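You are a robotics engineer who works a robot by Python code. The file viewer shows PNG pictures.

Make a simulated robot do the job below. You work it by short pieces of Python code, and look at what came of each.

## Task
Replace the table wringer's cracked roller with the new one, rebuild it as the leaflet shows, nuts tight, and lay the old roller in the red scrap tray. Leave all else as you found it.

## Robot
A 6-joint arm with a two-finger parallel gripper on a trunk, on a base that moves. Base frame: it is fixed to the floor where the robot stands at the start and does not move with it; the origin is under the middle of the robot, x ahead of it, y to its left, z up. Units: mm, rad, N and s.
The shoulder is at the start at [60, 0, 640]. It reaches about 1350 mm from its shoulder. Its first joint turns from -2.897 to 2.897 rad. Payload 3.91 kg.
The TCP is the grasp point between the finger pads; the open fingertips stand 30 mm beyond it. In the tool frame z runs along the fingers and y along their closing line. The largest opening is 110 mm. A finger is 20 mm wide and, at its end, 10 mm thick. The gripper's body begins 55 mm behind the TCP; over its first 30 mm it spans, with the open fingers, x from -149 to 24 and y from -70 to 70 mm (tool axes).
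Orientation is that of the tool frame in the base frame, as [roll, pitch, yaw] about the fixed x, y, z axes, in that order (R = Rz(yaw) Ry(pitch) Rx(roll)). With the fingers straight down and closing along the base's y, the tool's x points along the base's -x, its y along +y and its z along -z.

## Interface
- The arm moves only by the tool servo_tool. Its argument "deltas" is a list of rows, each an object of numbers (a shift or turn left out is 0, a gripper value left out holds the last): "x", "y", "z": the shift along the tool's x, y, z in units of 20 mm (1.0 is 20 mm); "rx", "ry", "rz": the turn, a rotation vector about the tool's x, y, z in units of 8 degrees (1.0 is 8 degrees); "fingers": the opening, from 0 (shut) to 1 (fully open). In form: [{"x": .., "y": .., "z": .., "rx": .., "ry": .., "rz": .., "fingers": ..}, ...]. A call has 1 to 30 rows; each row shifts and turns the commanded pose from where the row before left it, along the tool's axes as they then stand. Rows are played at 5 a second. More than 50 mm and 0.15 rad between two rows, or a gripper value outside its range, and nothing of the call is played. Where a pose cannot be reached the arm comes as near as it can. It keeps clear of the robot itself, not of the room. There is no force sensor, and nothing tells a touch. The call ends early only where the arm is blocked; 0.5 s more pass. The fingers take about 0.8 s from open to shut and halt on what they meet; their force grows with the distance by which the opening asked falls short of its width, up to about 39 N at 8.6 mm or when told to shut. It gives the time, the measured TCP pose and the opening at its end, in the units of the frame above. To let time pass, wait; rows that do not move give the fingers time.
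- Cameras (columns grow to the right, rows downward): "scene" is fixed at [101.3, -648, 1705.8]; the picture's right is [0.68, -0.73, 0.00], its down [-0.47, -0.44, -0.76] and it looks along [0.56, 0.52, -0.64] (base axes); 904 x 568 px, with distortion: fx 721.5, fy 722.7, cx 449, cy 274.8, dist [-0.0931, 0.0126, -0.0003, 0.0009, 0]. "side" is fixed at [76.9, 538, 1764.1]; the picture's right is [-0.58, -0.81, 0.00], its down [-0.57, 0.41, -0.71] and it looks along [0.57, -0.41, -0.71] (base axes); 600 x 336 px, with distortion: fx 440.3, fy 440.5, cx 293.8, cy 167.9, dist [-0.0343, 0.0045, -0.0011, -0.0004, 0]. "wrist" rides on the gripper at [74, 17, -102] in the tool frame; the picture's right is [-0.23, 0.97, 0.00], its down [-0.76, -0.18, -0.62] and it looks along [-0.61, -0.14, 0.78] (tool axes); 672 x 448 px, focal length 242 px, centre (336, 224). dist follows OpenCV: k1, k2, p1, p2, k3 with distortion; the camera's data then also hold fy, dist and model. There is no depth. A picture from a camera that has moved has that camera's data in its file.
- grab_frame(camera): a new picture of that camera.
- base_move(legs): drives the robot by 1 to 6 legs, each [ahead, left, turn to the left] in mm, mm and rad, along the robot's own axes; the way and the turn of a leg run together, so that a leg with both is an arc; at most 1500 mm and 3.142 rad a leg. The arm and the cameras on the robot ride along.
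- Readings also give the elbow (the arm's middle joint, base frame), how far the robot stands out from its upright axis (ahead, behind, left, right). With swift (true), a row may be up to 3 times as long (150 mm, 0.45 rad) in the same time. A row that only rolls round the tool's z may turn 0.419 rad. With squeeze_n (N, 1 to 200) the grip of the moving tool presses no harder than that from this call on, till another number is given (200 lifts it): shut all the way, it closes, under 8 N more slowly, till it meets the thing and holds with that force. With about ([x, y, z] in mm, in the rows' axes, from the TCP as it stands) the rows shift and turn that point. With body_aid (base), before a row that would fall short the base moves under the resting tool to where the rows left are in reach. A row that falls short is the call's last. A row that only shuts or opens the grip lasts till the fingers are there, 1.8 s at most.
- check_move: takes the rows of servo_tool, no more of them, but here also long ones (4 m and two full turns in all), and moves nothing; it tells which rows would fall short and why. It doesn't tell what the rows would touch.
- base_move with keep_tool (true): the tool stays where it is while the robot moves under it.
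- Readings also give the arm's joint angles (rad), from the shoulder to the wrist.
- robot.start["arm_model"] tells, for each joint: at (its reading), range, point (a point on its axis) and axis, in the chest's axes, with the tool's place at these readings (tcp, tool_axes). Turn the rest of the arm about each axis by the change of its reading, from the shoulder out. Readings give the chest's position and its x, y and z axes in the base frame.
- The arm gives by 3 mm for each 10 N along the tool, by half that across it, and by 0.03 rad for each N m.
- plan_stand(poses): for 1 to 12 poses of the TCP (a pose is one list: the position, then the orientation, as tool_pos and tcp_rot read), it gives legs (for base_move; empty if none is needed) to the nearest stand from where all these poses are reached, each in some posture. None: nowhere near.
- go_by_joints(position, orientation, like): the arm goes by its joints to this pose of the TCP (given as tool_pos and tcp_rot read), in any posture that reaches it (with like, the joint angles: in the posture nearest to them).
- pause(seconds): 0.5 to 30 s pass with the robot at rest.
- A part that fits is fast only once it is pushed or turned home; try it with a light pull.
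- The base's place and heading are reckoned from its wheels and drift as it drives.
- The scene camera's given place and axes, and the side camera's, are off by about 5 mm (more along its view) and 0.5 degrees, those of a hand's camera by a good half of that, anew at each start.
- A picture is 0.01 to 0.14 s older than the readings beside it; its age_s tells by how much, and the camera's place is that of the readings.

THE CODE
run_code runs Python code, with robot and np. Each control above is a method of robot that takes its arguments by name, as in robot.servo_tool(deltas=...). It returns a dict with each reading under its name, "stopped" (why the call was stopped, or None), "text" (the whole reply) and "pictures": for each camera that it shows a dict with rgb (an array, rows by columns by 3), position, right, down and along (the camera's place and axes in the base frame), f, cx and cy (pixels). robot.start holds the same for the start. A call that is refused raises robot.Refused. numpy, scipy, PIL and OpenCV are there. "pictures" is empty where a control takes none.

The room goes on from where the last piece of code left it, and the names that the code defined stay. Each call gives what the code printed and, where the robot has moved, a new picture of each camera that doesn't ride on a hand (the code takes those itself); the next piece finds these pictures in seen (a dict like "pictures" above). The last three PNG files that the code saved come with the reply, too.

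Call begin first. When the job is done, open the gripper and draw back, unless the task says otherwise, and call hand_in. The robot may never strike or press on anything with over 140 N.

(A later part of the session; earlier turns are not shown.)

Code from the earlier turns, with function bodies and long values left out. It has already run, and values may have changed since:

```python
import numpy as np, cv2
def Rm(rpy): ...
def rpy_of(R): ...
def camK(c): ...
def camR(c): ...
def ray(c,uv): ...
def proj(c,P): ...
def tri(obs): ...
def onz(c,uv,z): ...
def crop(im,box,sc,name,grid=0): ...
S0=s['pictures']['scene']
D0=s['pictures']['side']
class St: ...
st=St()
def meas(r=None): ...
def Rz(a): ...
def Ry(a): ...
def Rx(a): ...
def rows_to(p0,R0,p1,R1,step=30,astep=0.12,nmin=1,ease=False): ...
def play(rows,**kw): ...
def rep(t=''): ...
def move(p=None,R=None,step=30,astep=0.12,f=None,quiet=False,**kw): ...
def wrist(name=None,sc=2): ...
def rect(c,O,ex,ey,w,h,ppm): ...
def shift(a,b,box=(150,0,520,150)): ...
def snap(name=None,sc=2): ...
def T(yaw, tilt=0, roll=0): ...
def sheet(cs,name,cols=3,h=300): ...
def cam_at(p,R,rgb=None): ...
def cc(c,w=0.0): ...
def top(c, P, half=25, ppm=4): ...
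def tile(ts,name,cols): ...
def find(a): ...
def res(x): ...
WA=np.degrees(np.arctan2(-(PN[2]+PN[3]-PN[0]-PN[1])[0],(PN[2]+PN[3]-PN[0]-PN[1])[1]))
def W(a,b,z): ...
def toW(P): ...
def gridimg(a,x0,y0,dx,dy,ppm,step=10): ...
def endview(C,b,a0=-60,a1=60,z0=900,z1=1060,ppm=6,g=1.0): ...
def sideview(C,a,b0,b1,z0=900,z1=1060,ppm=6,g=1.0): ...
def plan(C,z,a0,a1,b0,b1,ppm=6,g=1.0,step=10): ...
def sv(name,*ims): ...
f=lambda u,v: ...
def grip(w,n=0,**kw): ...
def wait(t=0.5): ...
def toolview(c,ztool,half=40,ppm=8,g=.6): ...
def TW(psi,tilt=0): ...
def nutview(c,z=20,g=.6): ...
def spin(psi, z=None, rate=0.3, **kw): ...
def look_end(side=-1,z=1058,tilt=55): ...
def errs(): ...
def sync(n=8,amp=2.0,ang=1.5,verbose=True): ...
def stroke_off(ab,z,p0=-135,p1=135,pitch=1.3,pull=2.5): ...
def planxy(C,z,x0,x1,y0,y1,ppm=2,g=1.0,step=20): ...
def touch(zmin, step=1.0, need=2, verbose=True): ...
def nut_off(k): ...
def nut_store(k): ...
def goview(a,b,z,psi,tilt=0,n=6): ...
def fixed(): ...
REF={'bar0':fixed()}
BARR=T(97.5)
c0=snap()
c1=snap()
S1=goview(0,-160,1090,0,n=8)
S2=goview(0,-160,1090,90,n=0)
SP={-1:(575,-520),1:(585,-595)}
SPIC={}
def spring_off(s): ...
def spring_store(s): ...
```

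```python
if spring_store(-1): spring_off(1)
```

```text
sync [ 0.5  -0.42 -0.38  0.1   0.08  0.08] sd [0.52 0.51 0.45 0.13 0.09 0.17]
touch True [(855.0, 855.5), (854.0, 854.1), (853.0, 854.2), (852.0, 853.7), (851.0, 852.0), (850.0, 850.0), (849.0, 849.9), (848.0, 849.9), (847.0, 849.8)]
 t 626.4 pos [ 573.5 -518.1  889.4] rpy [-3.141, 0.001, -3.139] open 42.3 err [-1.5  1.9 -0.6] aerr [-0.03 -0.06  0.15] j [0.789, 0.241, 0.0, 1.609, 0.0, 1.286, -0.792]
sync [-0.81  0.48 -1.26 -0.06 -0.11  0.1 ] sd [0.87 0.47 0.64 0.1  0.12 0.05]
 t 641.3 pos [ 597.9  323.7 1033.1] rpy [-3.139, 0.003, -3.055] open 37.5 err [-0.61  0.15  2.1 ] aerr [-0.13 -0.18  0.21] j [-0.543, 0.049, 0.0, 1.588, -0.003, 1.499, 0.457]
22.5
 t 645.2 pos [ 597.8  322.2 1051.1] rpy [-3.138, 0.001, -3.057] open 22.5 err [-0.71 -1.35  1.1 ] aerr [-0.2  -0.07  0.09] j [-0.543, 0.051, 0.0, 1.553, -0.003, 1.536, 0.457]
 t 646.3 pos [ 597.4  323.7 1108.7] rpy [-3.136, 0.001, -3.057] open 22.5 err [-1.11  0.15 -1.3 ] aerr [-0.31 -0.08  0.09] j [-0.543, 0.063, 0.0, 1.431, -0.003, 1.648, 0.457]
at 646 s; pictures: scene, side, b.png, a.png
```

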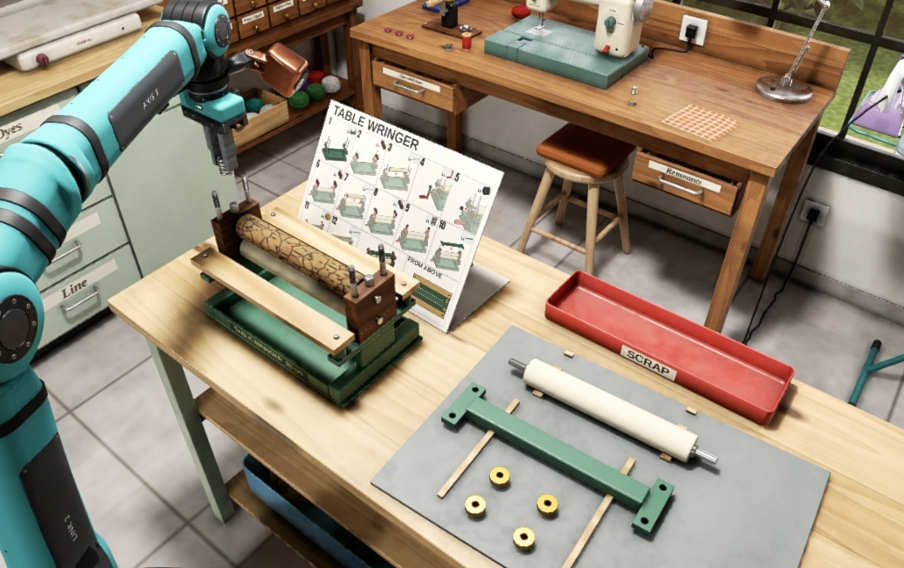

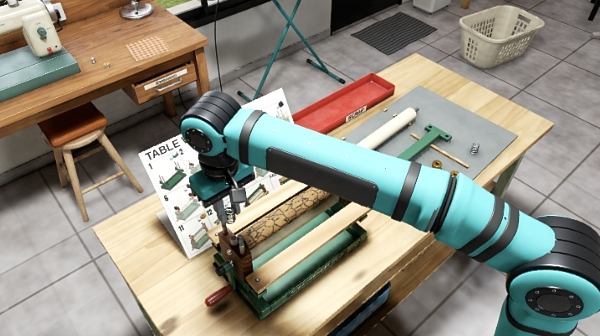

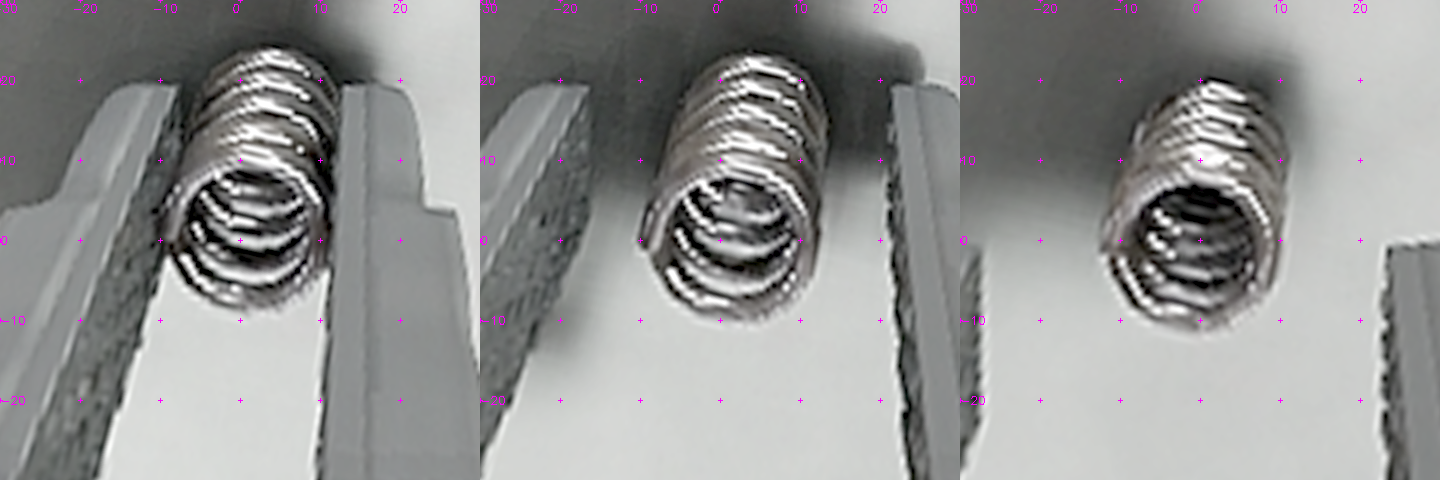

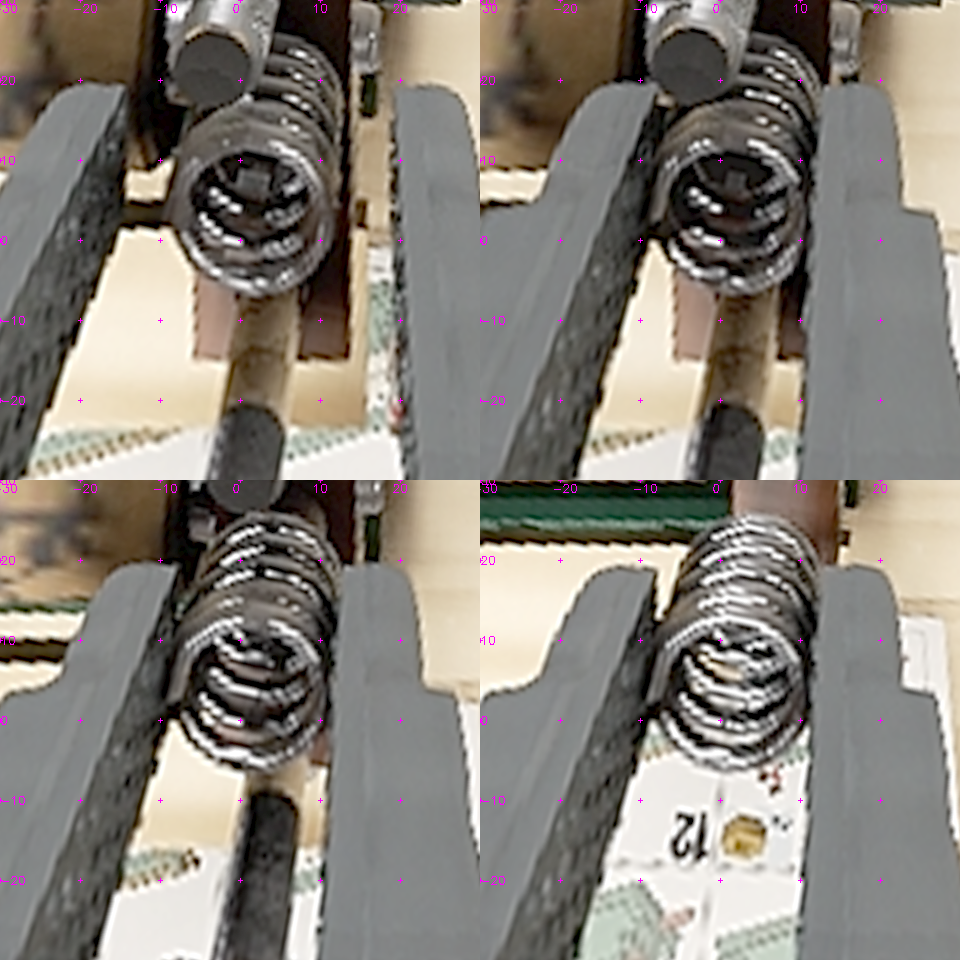

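```python
ok=spring_store(1)
BPIC={}
def block_off(s):
    b=159.6*s
    move([st.p[0],st.p[1],1110],step=40,quiet=True)
    move(W(0,b,1110),TW(90),step=40,f=104,quiet=True); st.psi=90; move(W(0,b,1085),quiet=True); sync(10); wait(); cs=[snap()]
    move(W(0,b,999),step=10); wait(); cs.append(snap())
    print(grip(0,2,squeeze_n=200)); rep(); cs.append(snap())
    for z in (1010,1040,1070,1082,1090):
        move(W(0,b,z),step=3); wait(); cs.append(snap())
    BPIC[s]=cs
    sheet(cs[1:7],'a.png',2)
if ok: block_off(-1)
```

```text
sync [-1.17  0.82 -0.62  0.02  0.02 -0.1 ] sd [1.12 0.57 0.71 0.12 0.08 0.18]
touch True [(855.0, 856.2), (854.0, 855.0), (853.0, 853.2), (852.0, 852.5), (851.0, 852.5), (850.0, 852.5), (849.0, 852.4)]
 t 665.0 pos [ 585.3 -594.6  891.4] rpy [3.14, -0.004, -3.141] open 42.3 err [0.3 0.4 1.4] aerr [0.09 0.23 0.03] j [0.848, 0.349, 0.0, 1.452, 0.0, 1.337, -0.848]
sync [ 0.15 -0.43  1.43 -0.07  0.11  0.04] sd [0.8  0.73 0.83 0.06 0.13 0.16]
 t 681.6 pos [624.7   5.9 997.4] rpy [-3.137, -0.003, -1.492] open 103.8 err [-0.29  0.85 -1.6 ] aerr [-0.15 -0.28 -0.24] j [-0.01, -0.058, 0.0, 1.766, 0.0, 1.424, -1.639]
86.7
 t 683.0 pos [624.7   5.7 997.1] rpy [-3.137, -0.003, -1.492] open 86.7 err [-0.29  0.65 -1.9 ] aerr [-0.15 -0.28 -0.24] j [-0.01, -0.058, 0.0, 1.766, 0.0, 1.426, -1.641]
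 t 684.2 pos [ 625.3    5.3 1009.4] rpy [-3.139, -0.001, -1.492] open 86.7 err [ 0.31  0.25 -0.6 ] aerr [-0.05 -0.15 -0.24] j [-0.009, -0.056, 0.0, 1.745, 0.0, 1.447, -1.641]
 t 687.0 pos [ 625.5    6.7 1039.2] rpy [-3.139, -0.001, -1.492] open 86.7 err [ 0.51  1.65 -0.8 ] aerr [-0.05 -0.15 -0.24] j [-0.01, -0.058, 0.0, 1.691, 0.0, 1.501, -1.641]
 t 690.0 pos [ 625.4    4.2 1067.9] rpy [-3.139, 0.001, -1.491] open 86.7 err [ 0.41 -0.85 -2.1 ] aerr [ 0.07 -0.14 -0.18] j [-0.009, -0.054, 0.0, 1.634, 0.002, 1.555, -1.642]
 t 691.6 pos [ 625.1    4.1 1080. ] rpy [-3.139, 0.0, -1.491] open 86.7 err [ 0.11 -0.95 -2.  ] aerr [ 0.01 -0.15 -0.18] j [-0.009, -0.052, 0.0, 1.611, 0.0, 1.578, -1.641]
 t 693.1 pos [ 626.8    5.1 1088.5] rpy [-3.139, 0.0, -1.491] open 86.7 err [ 1.81  0.05 -1.5 ] aerr [ 0.01 -0.15 -0.18] j [-0.009, -0.051, 0.0, 1.593, 0.0, 1.593, -1.641]
at 694 s; pictures: scene, side, b.png, a.png
```

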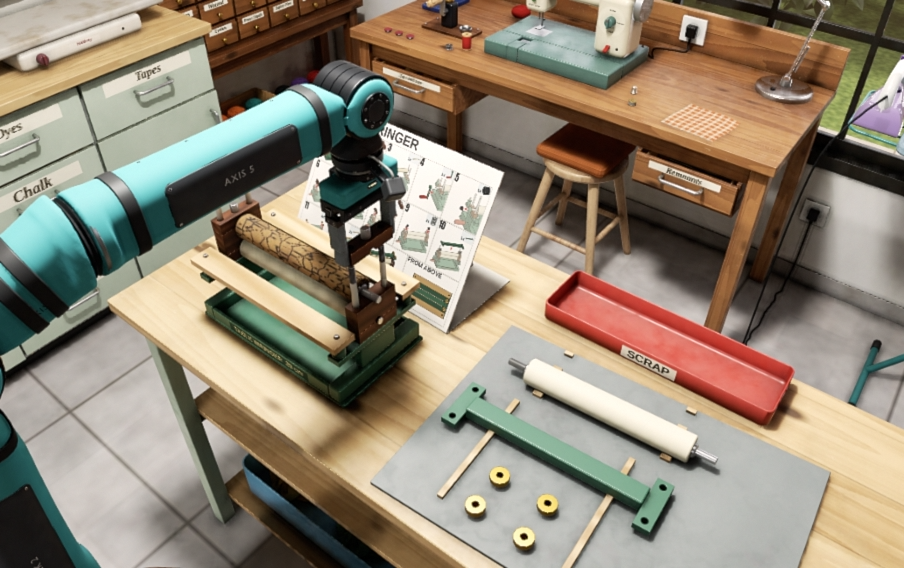

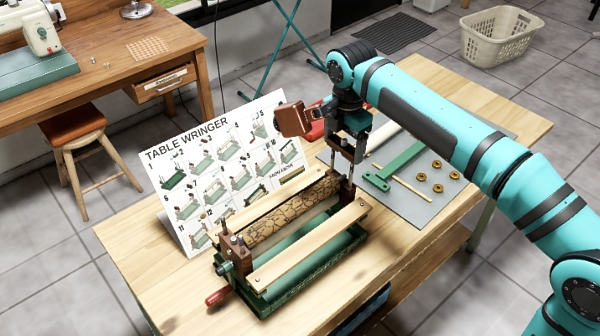

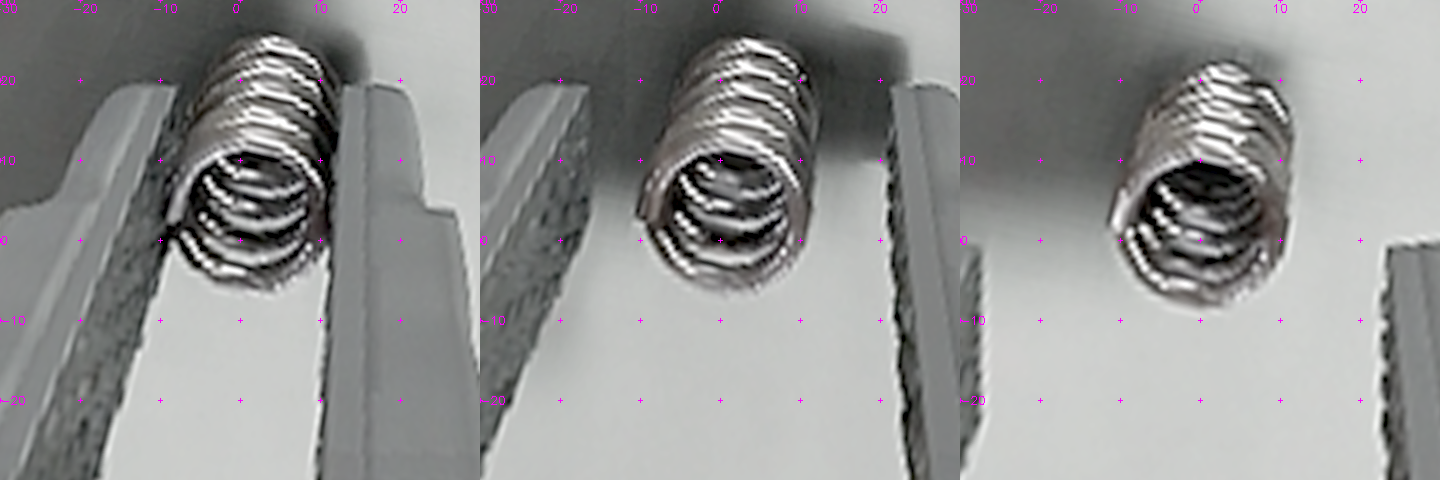

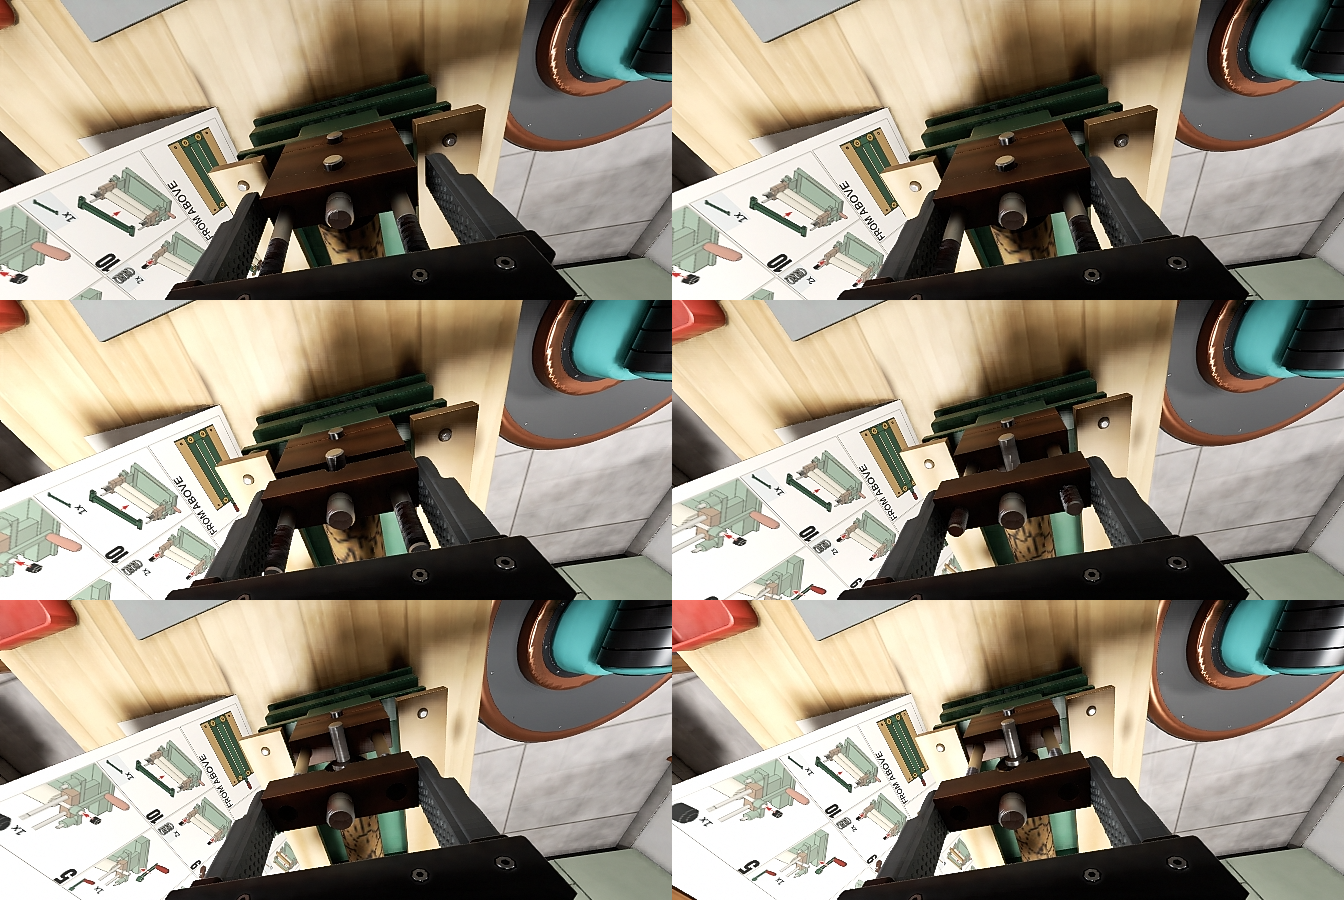

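```python
BP={-1:(695,-555),1:(705,-625)}; BMAT={}
def block_store(s):
    x,y=BP[s]
    move([st.p[0],st.p[1],1120],step=20,quiet=True)
    move([600,-300,1120],T(WA+90),step=35,quiet=True); move([x,y,1000],step=35,quiet=True); move([x,y,865],step=35,quiet=True); sync(6); move([x,y,845],step=8,quiet=True)
    ok=touch(832,need=3); zc=meas()[0][2]; c0=snap()
    if not ok: print('no touch'); return False
    move([x,y,max(st.p[2]+2.5,zc-0.5)],quiet=True); grip(104); c1=snap(); move([x,y,890],step=10); wait(); c2=snap()
    BMAT[s]=[c0,c1,c2]; sheet(BMAT[s],'b.png',2); return True
if block_store(-1): block_off(1)
```

```text
sync [ 0.98  0.53 -2.33  0.19 -0.08 -0.02] sd [1.2  0.72 0.48 0.08 0.05 0.13]
touch True [(845.0, 845.9), (844.0, 844.8), (843.0, 843.8), (842.0, 843.8), (841.0, 840.1), (840.0, 841.4), (839.0, 840.8), (838.0, 839.2), (837.0, 839.1), (836.0, 839.9), (835.0, 839.9), (834.0, 839.9), (833.0, 839.9)]
 t 713.9 pos [ 693.8 -554.1  891.9] rpy [-3.136, 0.001, -1.486] open 103.6 err [-1.2  0.9  1.9] aerr [ 0.08 -0.31  0.11] j [0.721, 0.431, 0.0, 1.33, 0.003, 1.372, -2.375]
sync [ 0.34  0.39 -1.51 -0.37 -0.03  0.02] sd [0.53 1.24 0.48 0.1  0.1  0.17]
 t 730.9 pos [598.6 323.5 998.4] rpy [3.139, 0.003, -1.488] open 103.6 err [ 0.06  0.35 -0.6 ] aerr [ 0.16  0.16 -0.01] j [-0.541, 0.049, 0.0, 1.648, 0.003, 1.442, -1.112]
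86.8
 t 732.3 pos [598.4 323.4 998.4] rpy [3.139, 0.002, -1.488] open 86.8 err [-0.14  0.25 -0.6 ] aerr [ 0.1   0.16 -0.01] j [-0.541, 0.051, 0.0, 1.648, 0.002, 1.443, -1.112]
 t 733.4 pos [ 597.9  323.5 1009.1] rpy [3.139, 0.001, -1.488] open 86.8 err [-0.64  0.35 -0.9 ] aerr [ 0.04  0.15 -0.01] j [-0.543, 0.051, 0.0, 1.628, 0.002, 1.463, -1.112]
 t 736.3 pos [ 597.6  322.9 1038.9] rpy [3.141, 0.003, -1.488] open 86.8 err [-0.94 -0.25 -1.1 ] aerr [ 0.17  0.05 -0.01] j [-0.541, 0.049, 0.0, 1.574, 0.003, 1.517, -1.112]
 t 739.3 pos [ 597.6  323.3 1069.9] rpy [3.139, 0.001, -1.488] open 86.8 err [-0.94  0.15 -0.1 ] aerr [ 0.04  0.15 -0.01] j [-0.543, 0.052, 0.0, 1.517, 0.002, 1.573, -1.11]
 t 740.9 pos [ 599.2  324.5 1081.4] rpy [3.139, 0.001, -1.488] open 86.8 err [ 0.66  1.35 -0.6 ] aerr [ 0.04  0.15 -0.01] j [-0.541, 0.056, 0.0, 1.489, 0.002, 1.595, -1.112]
 t 742.4 pos [ 598.4  323.6 1090.1] rpy [3.139, 0.001, -1.488] open 86.8 err [-0.14  0.45  0.1 ] aerr [ 0.04  0.15 -0.01] j [-0.541, 0.058, 0.0, 1.475, 0.002, 1.611, -1.114]
at 743 s; pictures: scene, side, b.png, a.png
```

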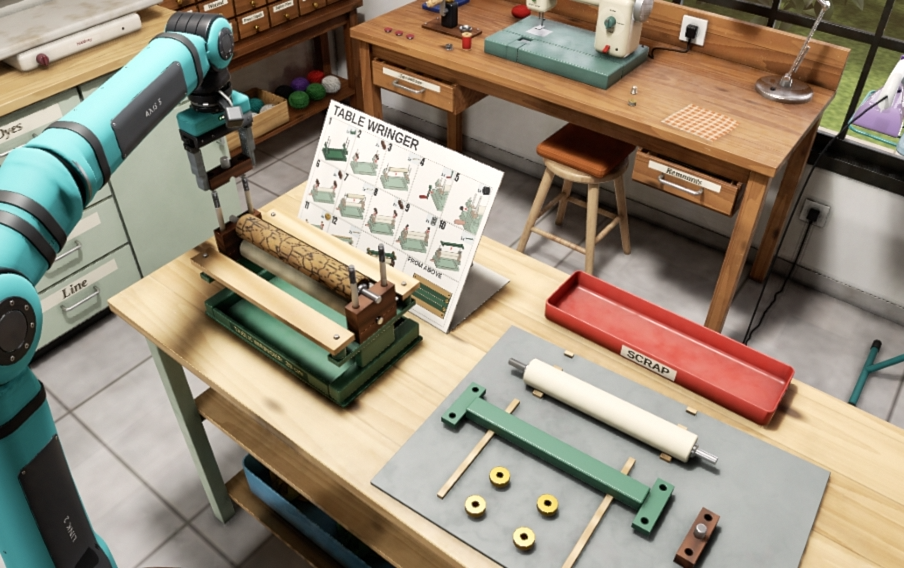

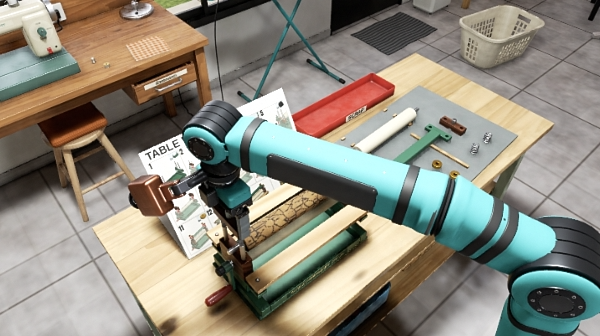

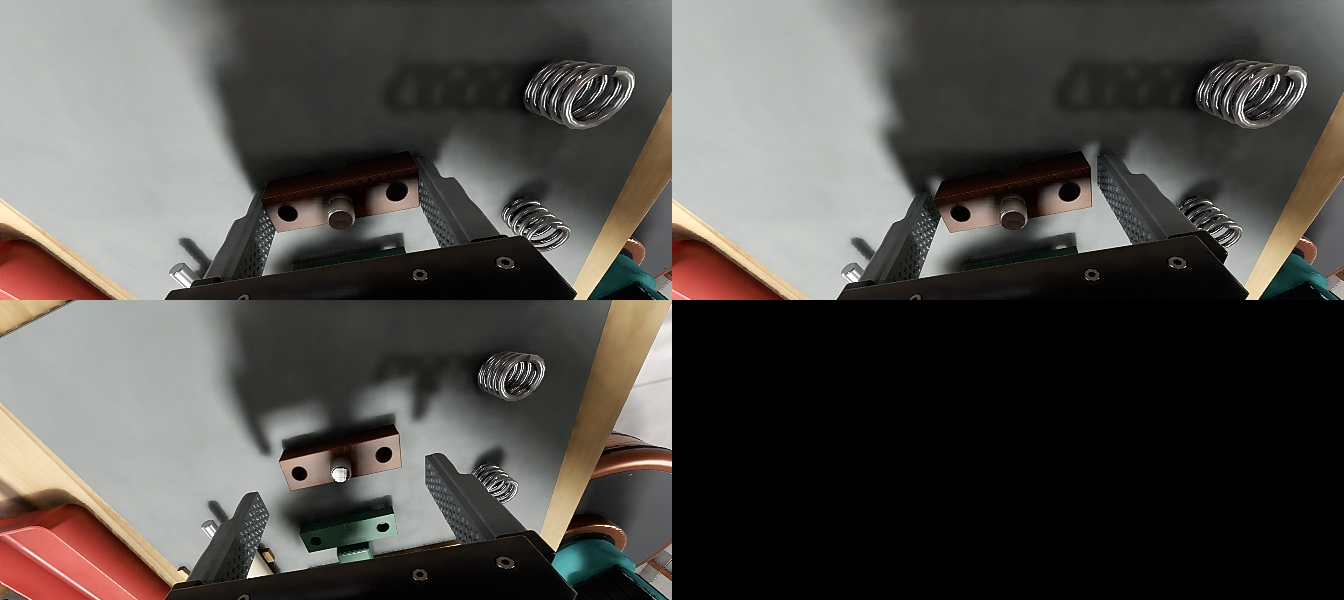

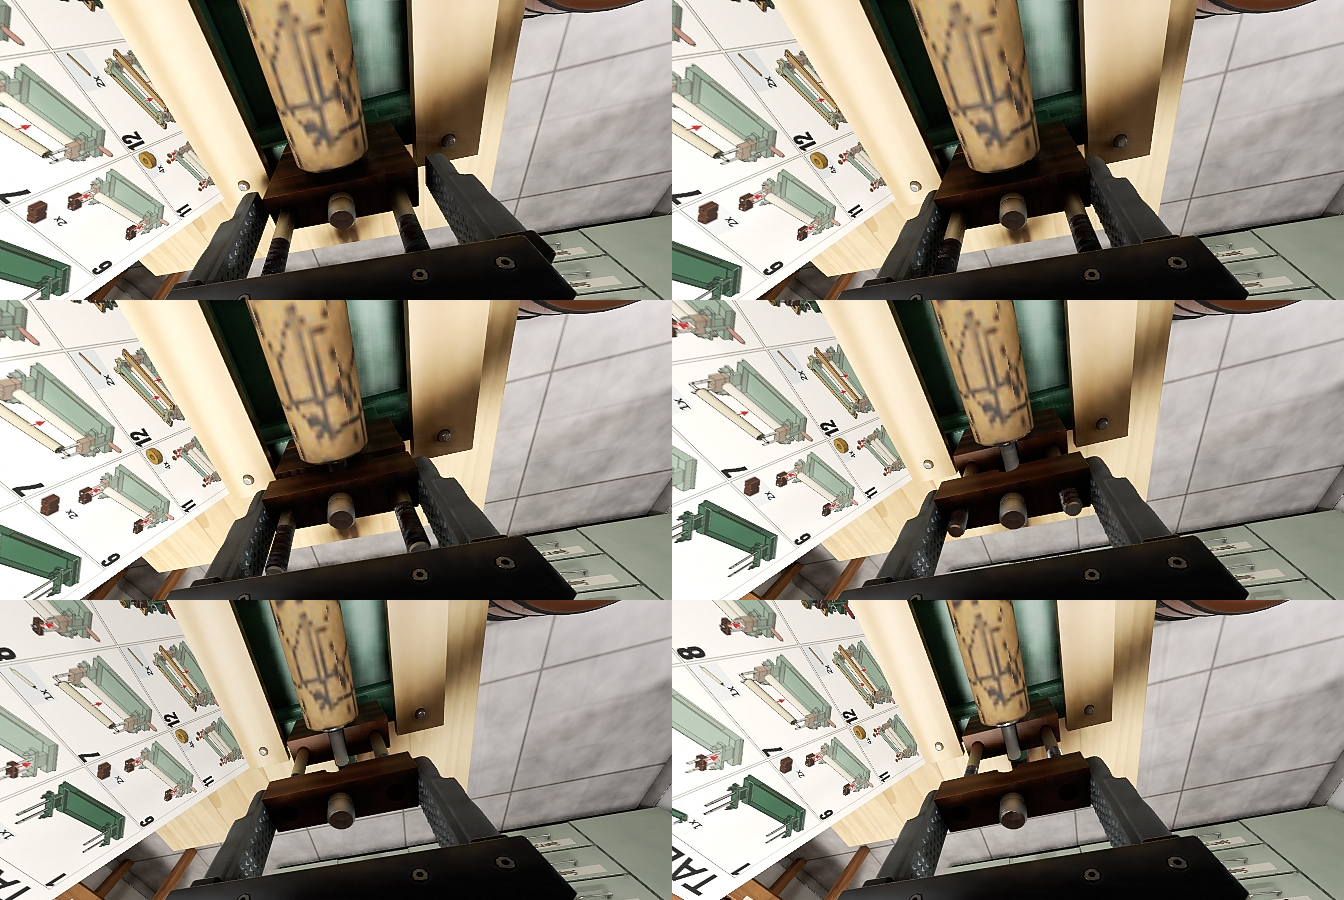

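```python
ok=block_store(1)
def govw(p,R,n=6):
    move(p,R,step=35,quiet=True)
    if n: sync(n)
    wait(); return snap()
move([705,-625,930],quiet=True)
RR=govw([806,-455,900],T(97.5),8); RL=govw([764,-150,900],T(97.5),8)
sv('a.png',planxy(cc(RL,.2),829,730,810,-230,-150,9,.8,10),planxy(cc(RR,.2),829,770,850,-535,-455,9,.8,10))
move([764,-170,1000],quiet=True); move([800,-330,1050],T(7),quiet=True)
TR1=govw([950,-330,1050],T(7),4)
sv('b.png',planxy(cc(TR1,.2),808,860,1100,-600,-60,2.5,1,20))
for n,a,b in [('tray FL',(580,271),(372,73)),]: pass
print('tray corners',[onz(S0,u,836) for u in [(546,303),(580,271),(795,369),(767,415)]])
print('tray corners side',[onz(D0,u,836) for u in [(310,134),(372,73),(395,86)]])
```

```text
sync [-1.48  1.07 -3.25  0.16  0.16 -0.06] sd [0.57 0.44 0.86 0.11 0.11 0.05]
touch True [(845.0, 843.1), (844.0, 843.5), (843.0, 842.1), (842.0, 841.1), (841.0, 840.6), (840.0, 840.6), (839.0, 840.6), (838.0, 840.6)]
 t 762.7 pos [ 704.6 -625.2  890.1] rpy [-3.138, -0.004, -1.487] open 103.8 err [-0.4 -0.2  0.1] aerr [-0.21 -0.22  0.05] j [0.771, 0.536, 0.0, 1.164, 0.002, 1.431, -2.424]
sync [ 0.45  0.09  0.39  0.11 -0.03 -0.02] sd [1.   0.62 0.56 0.1  0.2  0.13]
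sync [-0.41  0.13  0.35 -0.09  0.   -0.07] sd [0.63 1.07 0.58 0.11 0.14 0.05]
sync [-0.7  -0.43  0.42  0.14 -0.18  0.08] sd [0.29 0.47 0.41 0.13 0.18 0.16]
tray corners [array([ 919.04, -125.73,  836.  ]), array([1034.65, -118.83,  836.  ]), array([1070.19, -528.22,  836.  ]), array([ 946.39, -534.49,  836.  ])]
tray corners side [array([ 922.48, -135.51,  836.  ]), array([1067.1 , -541.81,  836.  ]), array([ 954.65, -551.64,  836.  ])]
at 789 s; pictures: scene, side, a.png, b.png
```

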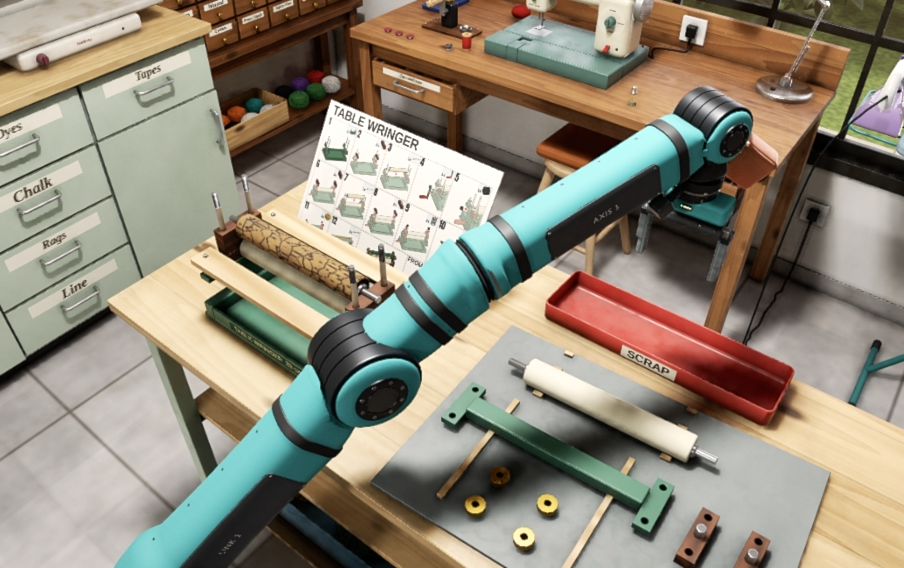

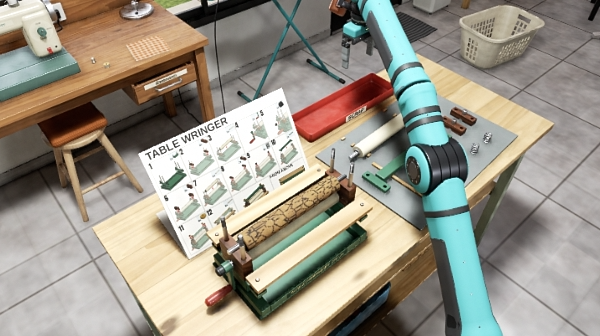

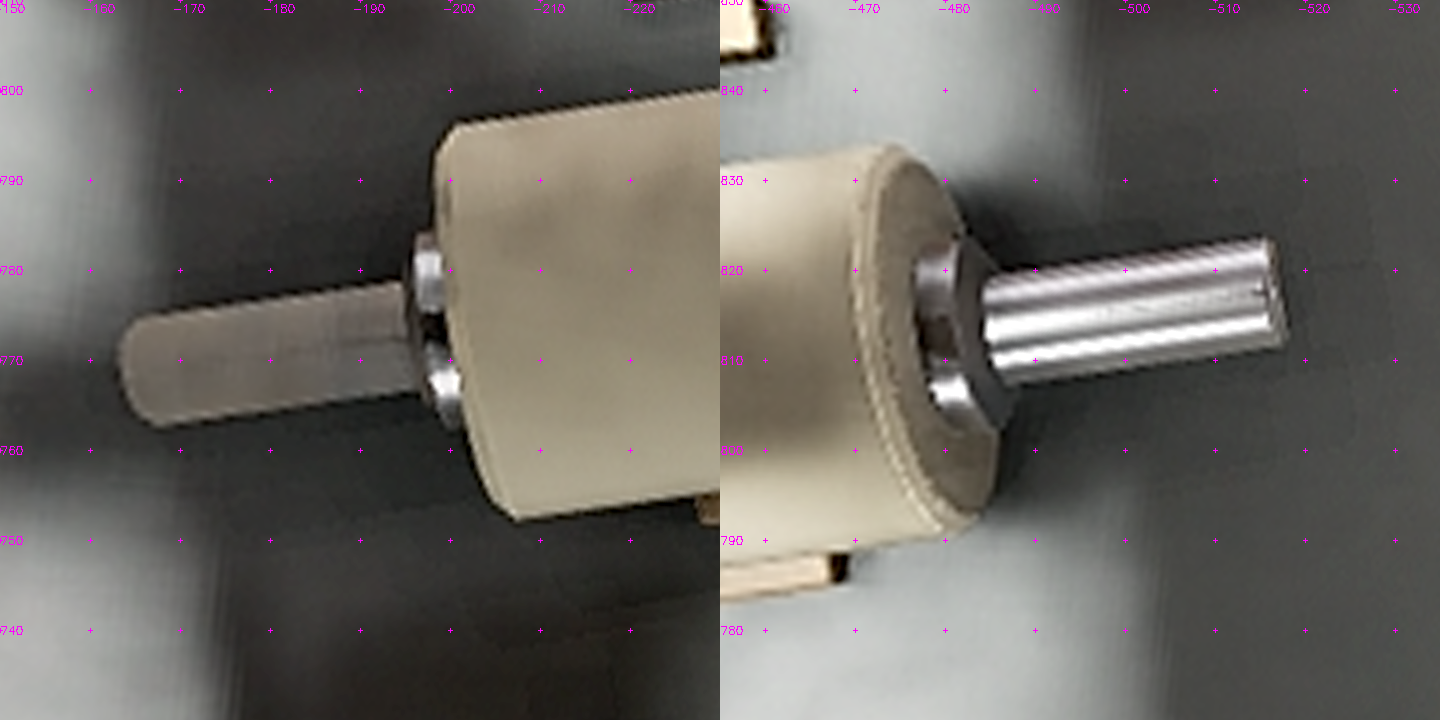

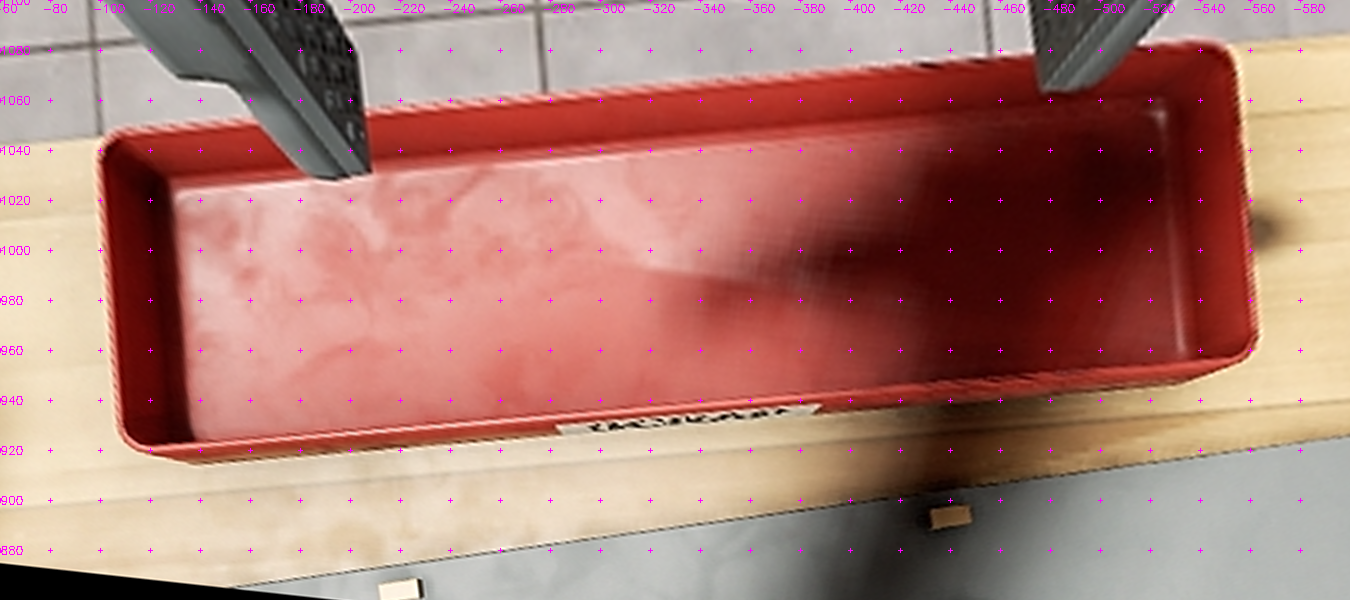

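```python
move([650,-330,1120],T(45),step=40,quiet=True)
grip(70)
O1=goview(0,-110,1085,90,n=8); O2=goview(0,215,1085,90,n=0)
sv('a.png',plan(cc(O1,.2),965.5,-55,55,-190,-120,9,.6),plan(cc(O2,.2),965.5,-55,55,120,190,9,.6))
move(W(0,0,1085)); sync(8); move(W(0,0,1020),step=15); move(W(0,0,990),step=8); wait(); c0=snap(); REF['roll0']=fixed()
print(grip(0,2)); rep(); c1=snap()
move(W(0,0,1000),step=2); wait(); REF['roll1000']=fixed(); move(W(0,0,1030),step=5); c2=snap(); sheet([c0,c1,c2],'b.png',2)
```

```text
sync [-0.05 -0.21 -2.53 -0.04  0.07  0.15] sd [0.37 0.54 0.68 0.16 0.11 0.16]
 t 806.1 pos [ 611.   165.3 1085.3] rpy [-3.139, 0.002, -1.491] open 70.0 err [-0.76  1.2   0.3 ] aerr [ 0.13 -0.14 -0.18] j [-0.29, -0.037, 0.0, 1.585, 0.002, 1.588, -1.361]
sync [ 0.04 -0.06  1.57 -0.07  0.16 -0.03] sd [0.72 0.48 0.34 0.07 0.14 0.14]
 t 812.5 pos [ 610.2  164.2 1018. ] rpy [-3.137, -0.002, -1.486] open 70.0 err [-1.56  0.1  -2.  ] aerr [-0.09 -0.27  0.11] j [-0.291, -0.042, 0.0, 1.712, -0.005, 1.464, -1.361]
 t 813.7 pos [611.1 166.  989.6] rpy [-3.137, -0.002, -1.486] open 70.0 err [-0.66  1.9  -0.4 ] aerr [-0.09 -0.27  0.11] j [-0.293, -0.038, 0.0, 1.763, -0.005, 1.41, -1.36]
43.1
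 t 815.1 pos [611.2 165.9 989.5] rpy [-3.137, -0.002, -1.486] open 43.1 err [-0.56  1.8  -0.5 ] aerr [-0.09 -0.27  0.11] j [-0.293, -0.038, 0.0, 1.761, -0.005, 1.41, -1.36]
 t 816.7 pos [611.4 164.2 999.6] rpy [-3.139, -0.002, -1.486] open 43.1 err [-0.36  0.1  -0.4 ] aerr [-0.1  -0.16  0.11] j [-0.291, -0.04, 0.0, 1.745, -0.005, 1.431, -1.361]
 t 818.7 pos [ 612.8  164.3 1028.9] rpy [-3.139, -0.004, -1.486] open 43.1 err [ 1.04  0.2  -1.1 ] aerr [-0.22 -0.17  0.11] j [-0.291, -0.038, 0.0, 1.689, -0.005, 1.485, -1.361]
at 819 s; pictures: scene, side, a.png, b.png
```

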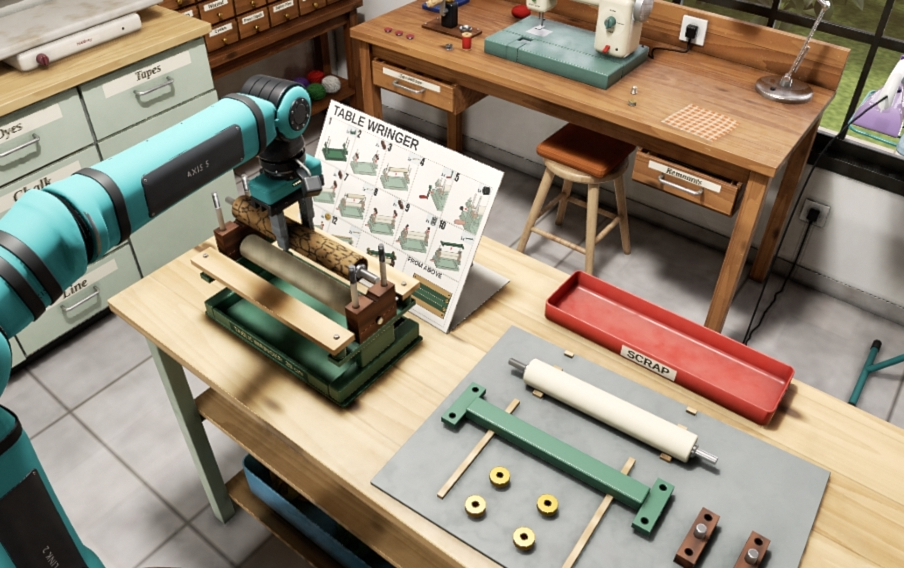

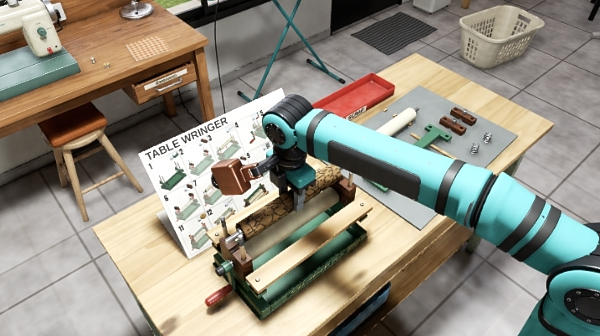

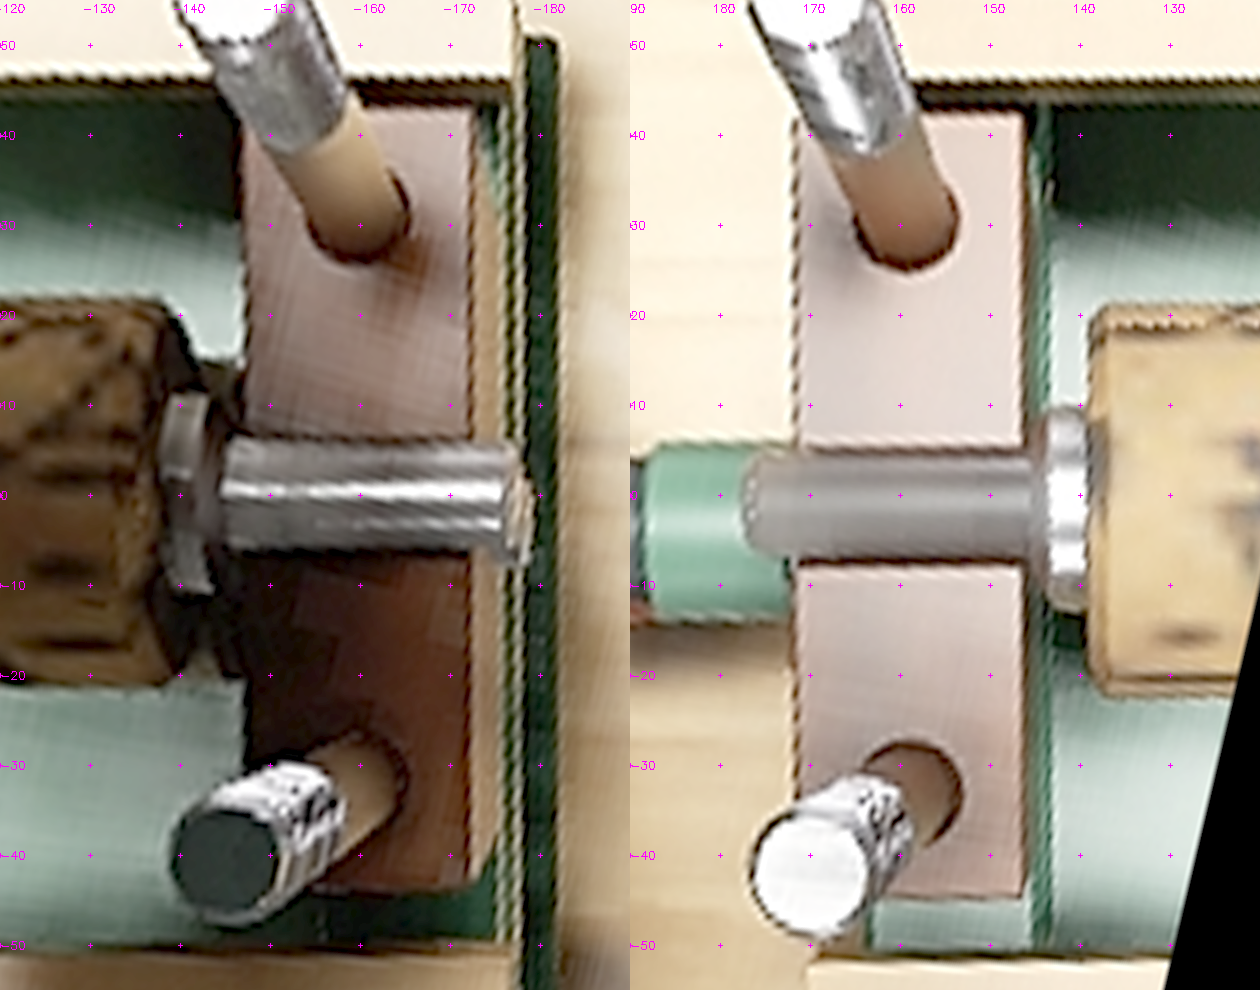

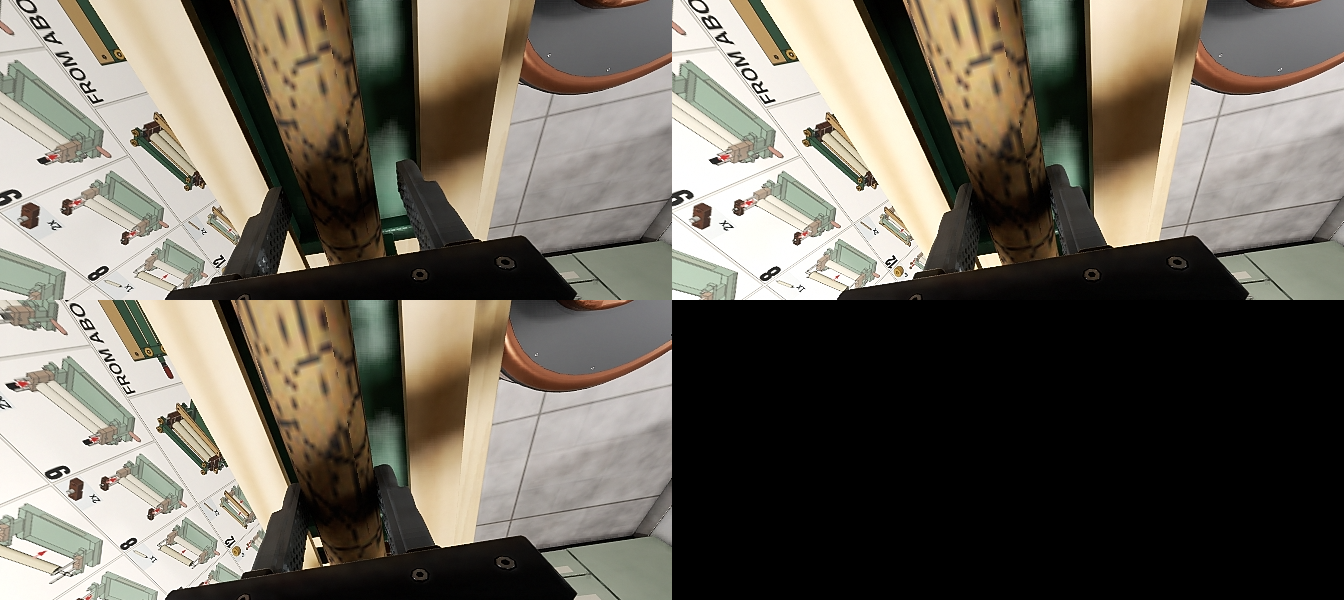

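```python
move(W(0,0,1125),step=10); move([650,-332,1125],step=20); move([986,-332,1000],T(94.8),step=20); move([986,-332,900],step=15); sync(6); wait(); c0=snap(); f0=fixed()
sv('a.png',crop(f0['scene']['rgb'],(520,220,820,440),3,None)); sheet([c0],'b.png',1)
```

```text
t 821.1 pos [ 611.8  165.4 1124.5] rpy [-3.139, -0.002, -1.486] open 43.1 err [ 0.04  1.3  -0.5 ] aerr [-0.1  -0.16  0.11] j [-0.291, -0.026, 0.0, 1.503, -0.005, 1.66, -1.363]
 t 827.4 pos [ 648.5 -330.8 1125.2] rpy [-3.137, 0.0, -1.487] open 43.1 err [-1.5  1.2  0.2] aerr [ 0.02 -0.26  0.05] j [0.513, 0.147, 0.0, 1.3, 0.002, 1.689, -2.168]
 t 832.3 pos [ 987.  -332.2 1000.9] rpy [-3.139, 0.0, -1.487] open 43.1 err [ 1.  -0.2  0.9] aerr [ 0.01 -0.15  0.  ] j [0.346, 0.822, 0.0, 0.454, 0.002, 1.859, -1.998]
 t 834.7 pos [ 986.7 -331.6  900.6] rpy [-3.139, 0.0, -1.487] open 43.1 err [0.7 0.4 0.6] aerr [ 0.01 -0.15  0.  ] j [0.344, 0.733, 0.0, 0.806, 0.002, 1.593, -1.998]
sync [ 0.78 -0.35  0.92  0.11 -0.07 -0.02] sd [0.67 1.03 0.39 0.11 0.05 0.06]
at 840 s; pictures: scene, side, a.png, b.png
```

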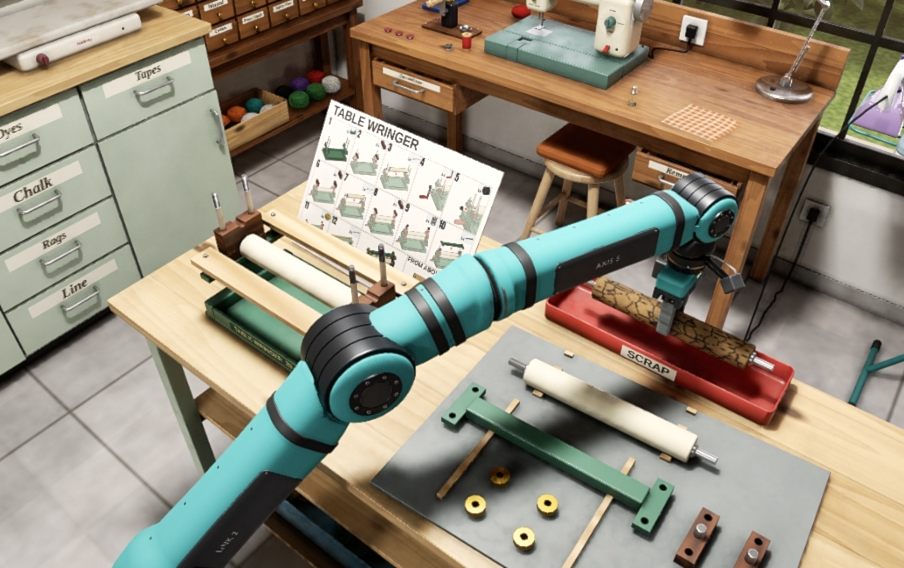

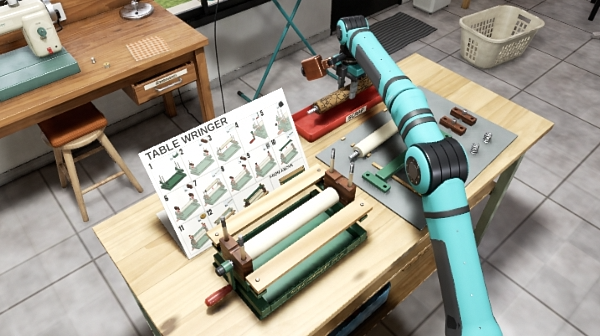

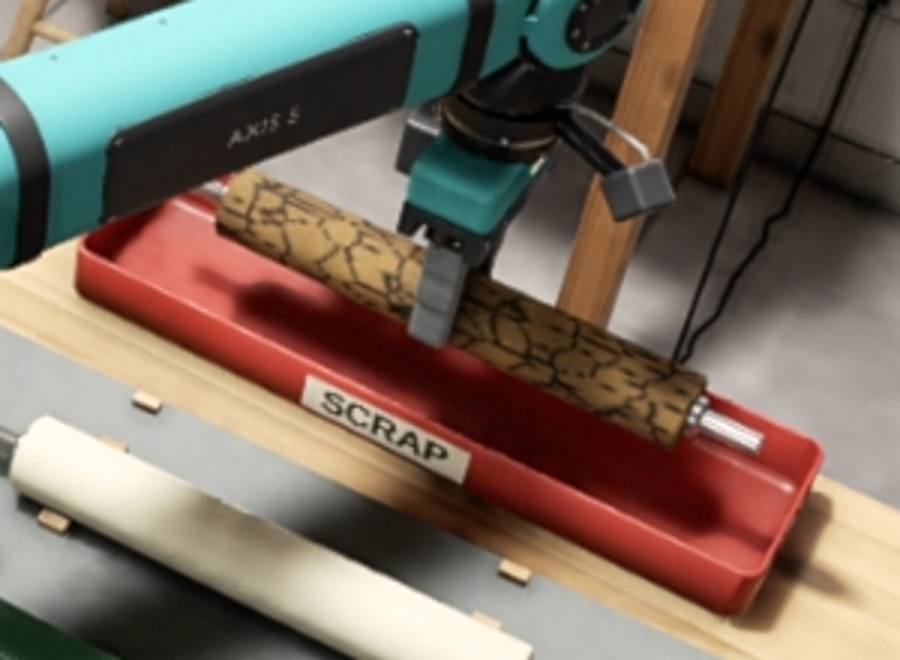

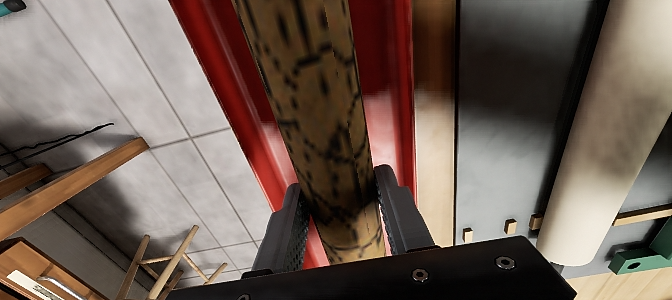

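```python
move([986,-332,860],step=8); ok=touch(843,need=3); zc=meas()[0][2]
if ok:
    move([986,-332,max(st.p[2]+2.5,zc-1)],quiet=True); grip(47,2); grip(60,1); c1=snap(); move([986,-332,930],step=10); wait(1); c2=snap(); sheet([c1,c2],'a.png',2)
    NRP=np.array([793.2,-341.4]); NRR=T(97.96)
    move([*NRP,930],NRR,f=64); move([*NRP,900]); sync(10); wait(); c3=snap()
    sv('b.png',toolview(c3,72,60,8))
```

```text
t 840.9 pos [ 985.5 -331.9  859.8] rpy [3.141, 0.005, -1.489] open 43.1 err [-0.5  0.1 -0.2] aerr [ 0.28  0.06 -0.11] j [0.346, 0.724, 0.0, 0.894, 0.002, 1.518, -1.998]
touch True [(860.0, 859.8), (859.0, 858.9), (858.0, 859.0), (857.0, 857.2), (856.0, 856.2), (855.0, 854.2), (854.0, 855.0), (853.0, 853.2), (852.0, 853.9), (851.0, 851.5), (850.0, 849.0), (849.0, 850.3), (848.0, 850.3), (847.0, 849.8), (846.0, 849.8), (845.0, 849.8), (844.0, 849.8)]
 t 853.2 pos [ 986.3 -332.2  930.3] rpy [3.138, -0.001, -1.486] open 60.2 err [ 0.3 -0.2  0.3] aerr [-0.07  0.2   0.06] j [0.344, 0.747, 0.0, 0.728, -0.002, 1.662, -1.998]
 t 856.1 pos [ 793.3 -340.9  929.6] rpy [-3.138, 0.002, -1.434] open 64.3 err [ 0.1  0.5 -0.4] aerr [ 0.14 -0.19 -0.12] j [0.436, 0.365, 0.0, 1.36, 0.003, 1.41, -2.147]
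 t 856.9 pos [ 793.3 -342.5  900.4] rpy [-3.14, 0.002, -1.434] open 64.3 err [ 0.1 -1.1  0.4] aerr [ 0.13 -0.07 -0.12] j [0.438, 0.372, 0.0, 1.405, 0.002, 1.36, -2.147]
sync [-0.47  0.21 -0.48 -0.01 -0.18 -0.03] sd [0.69 0.65 0.91 0.12 0.14 0.08]
at 864 s; pictures: scene, side, a.png, b.png
```

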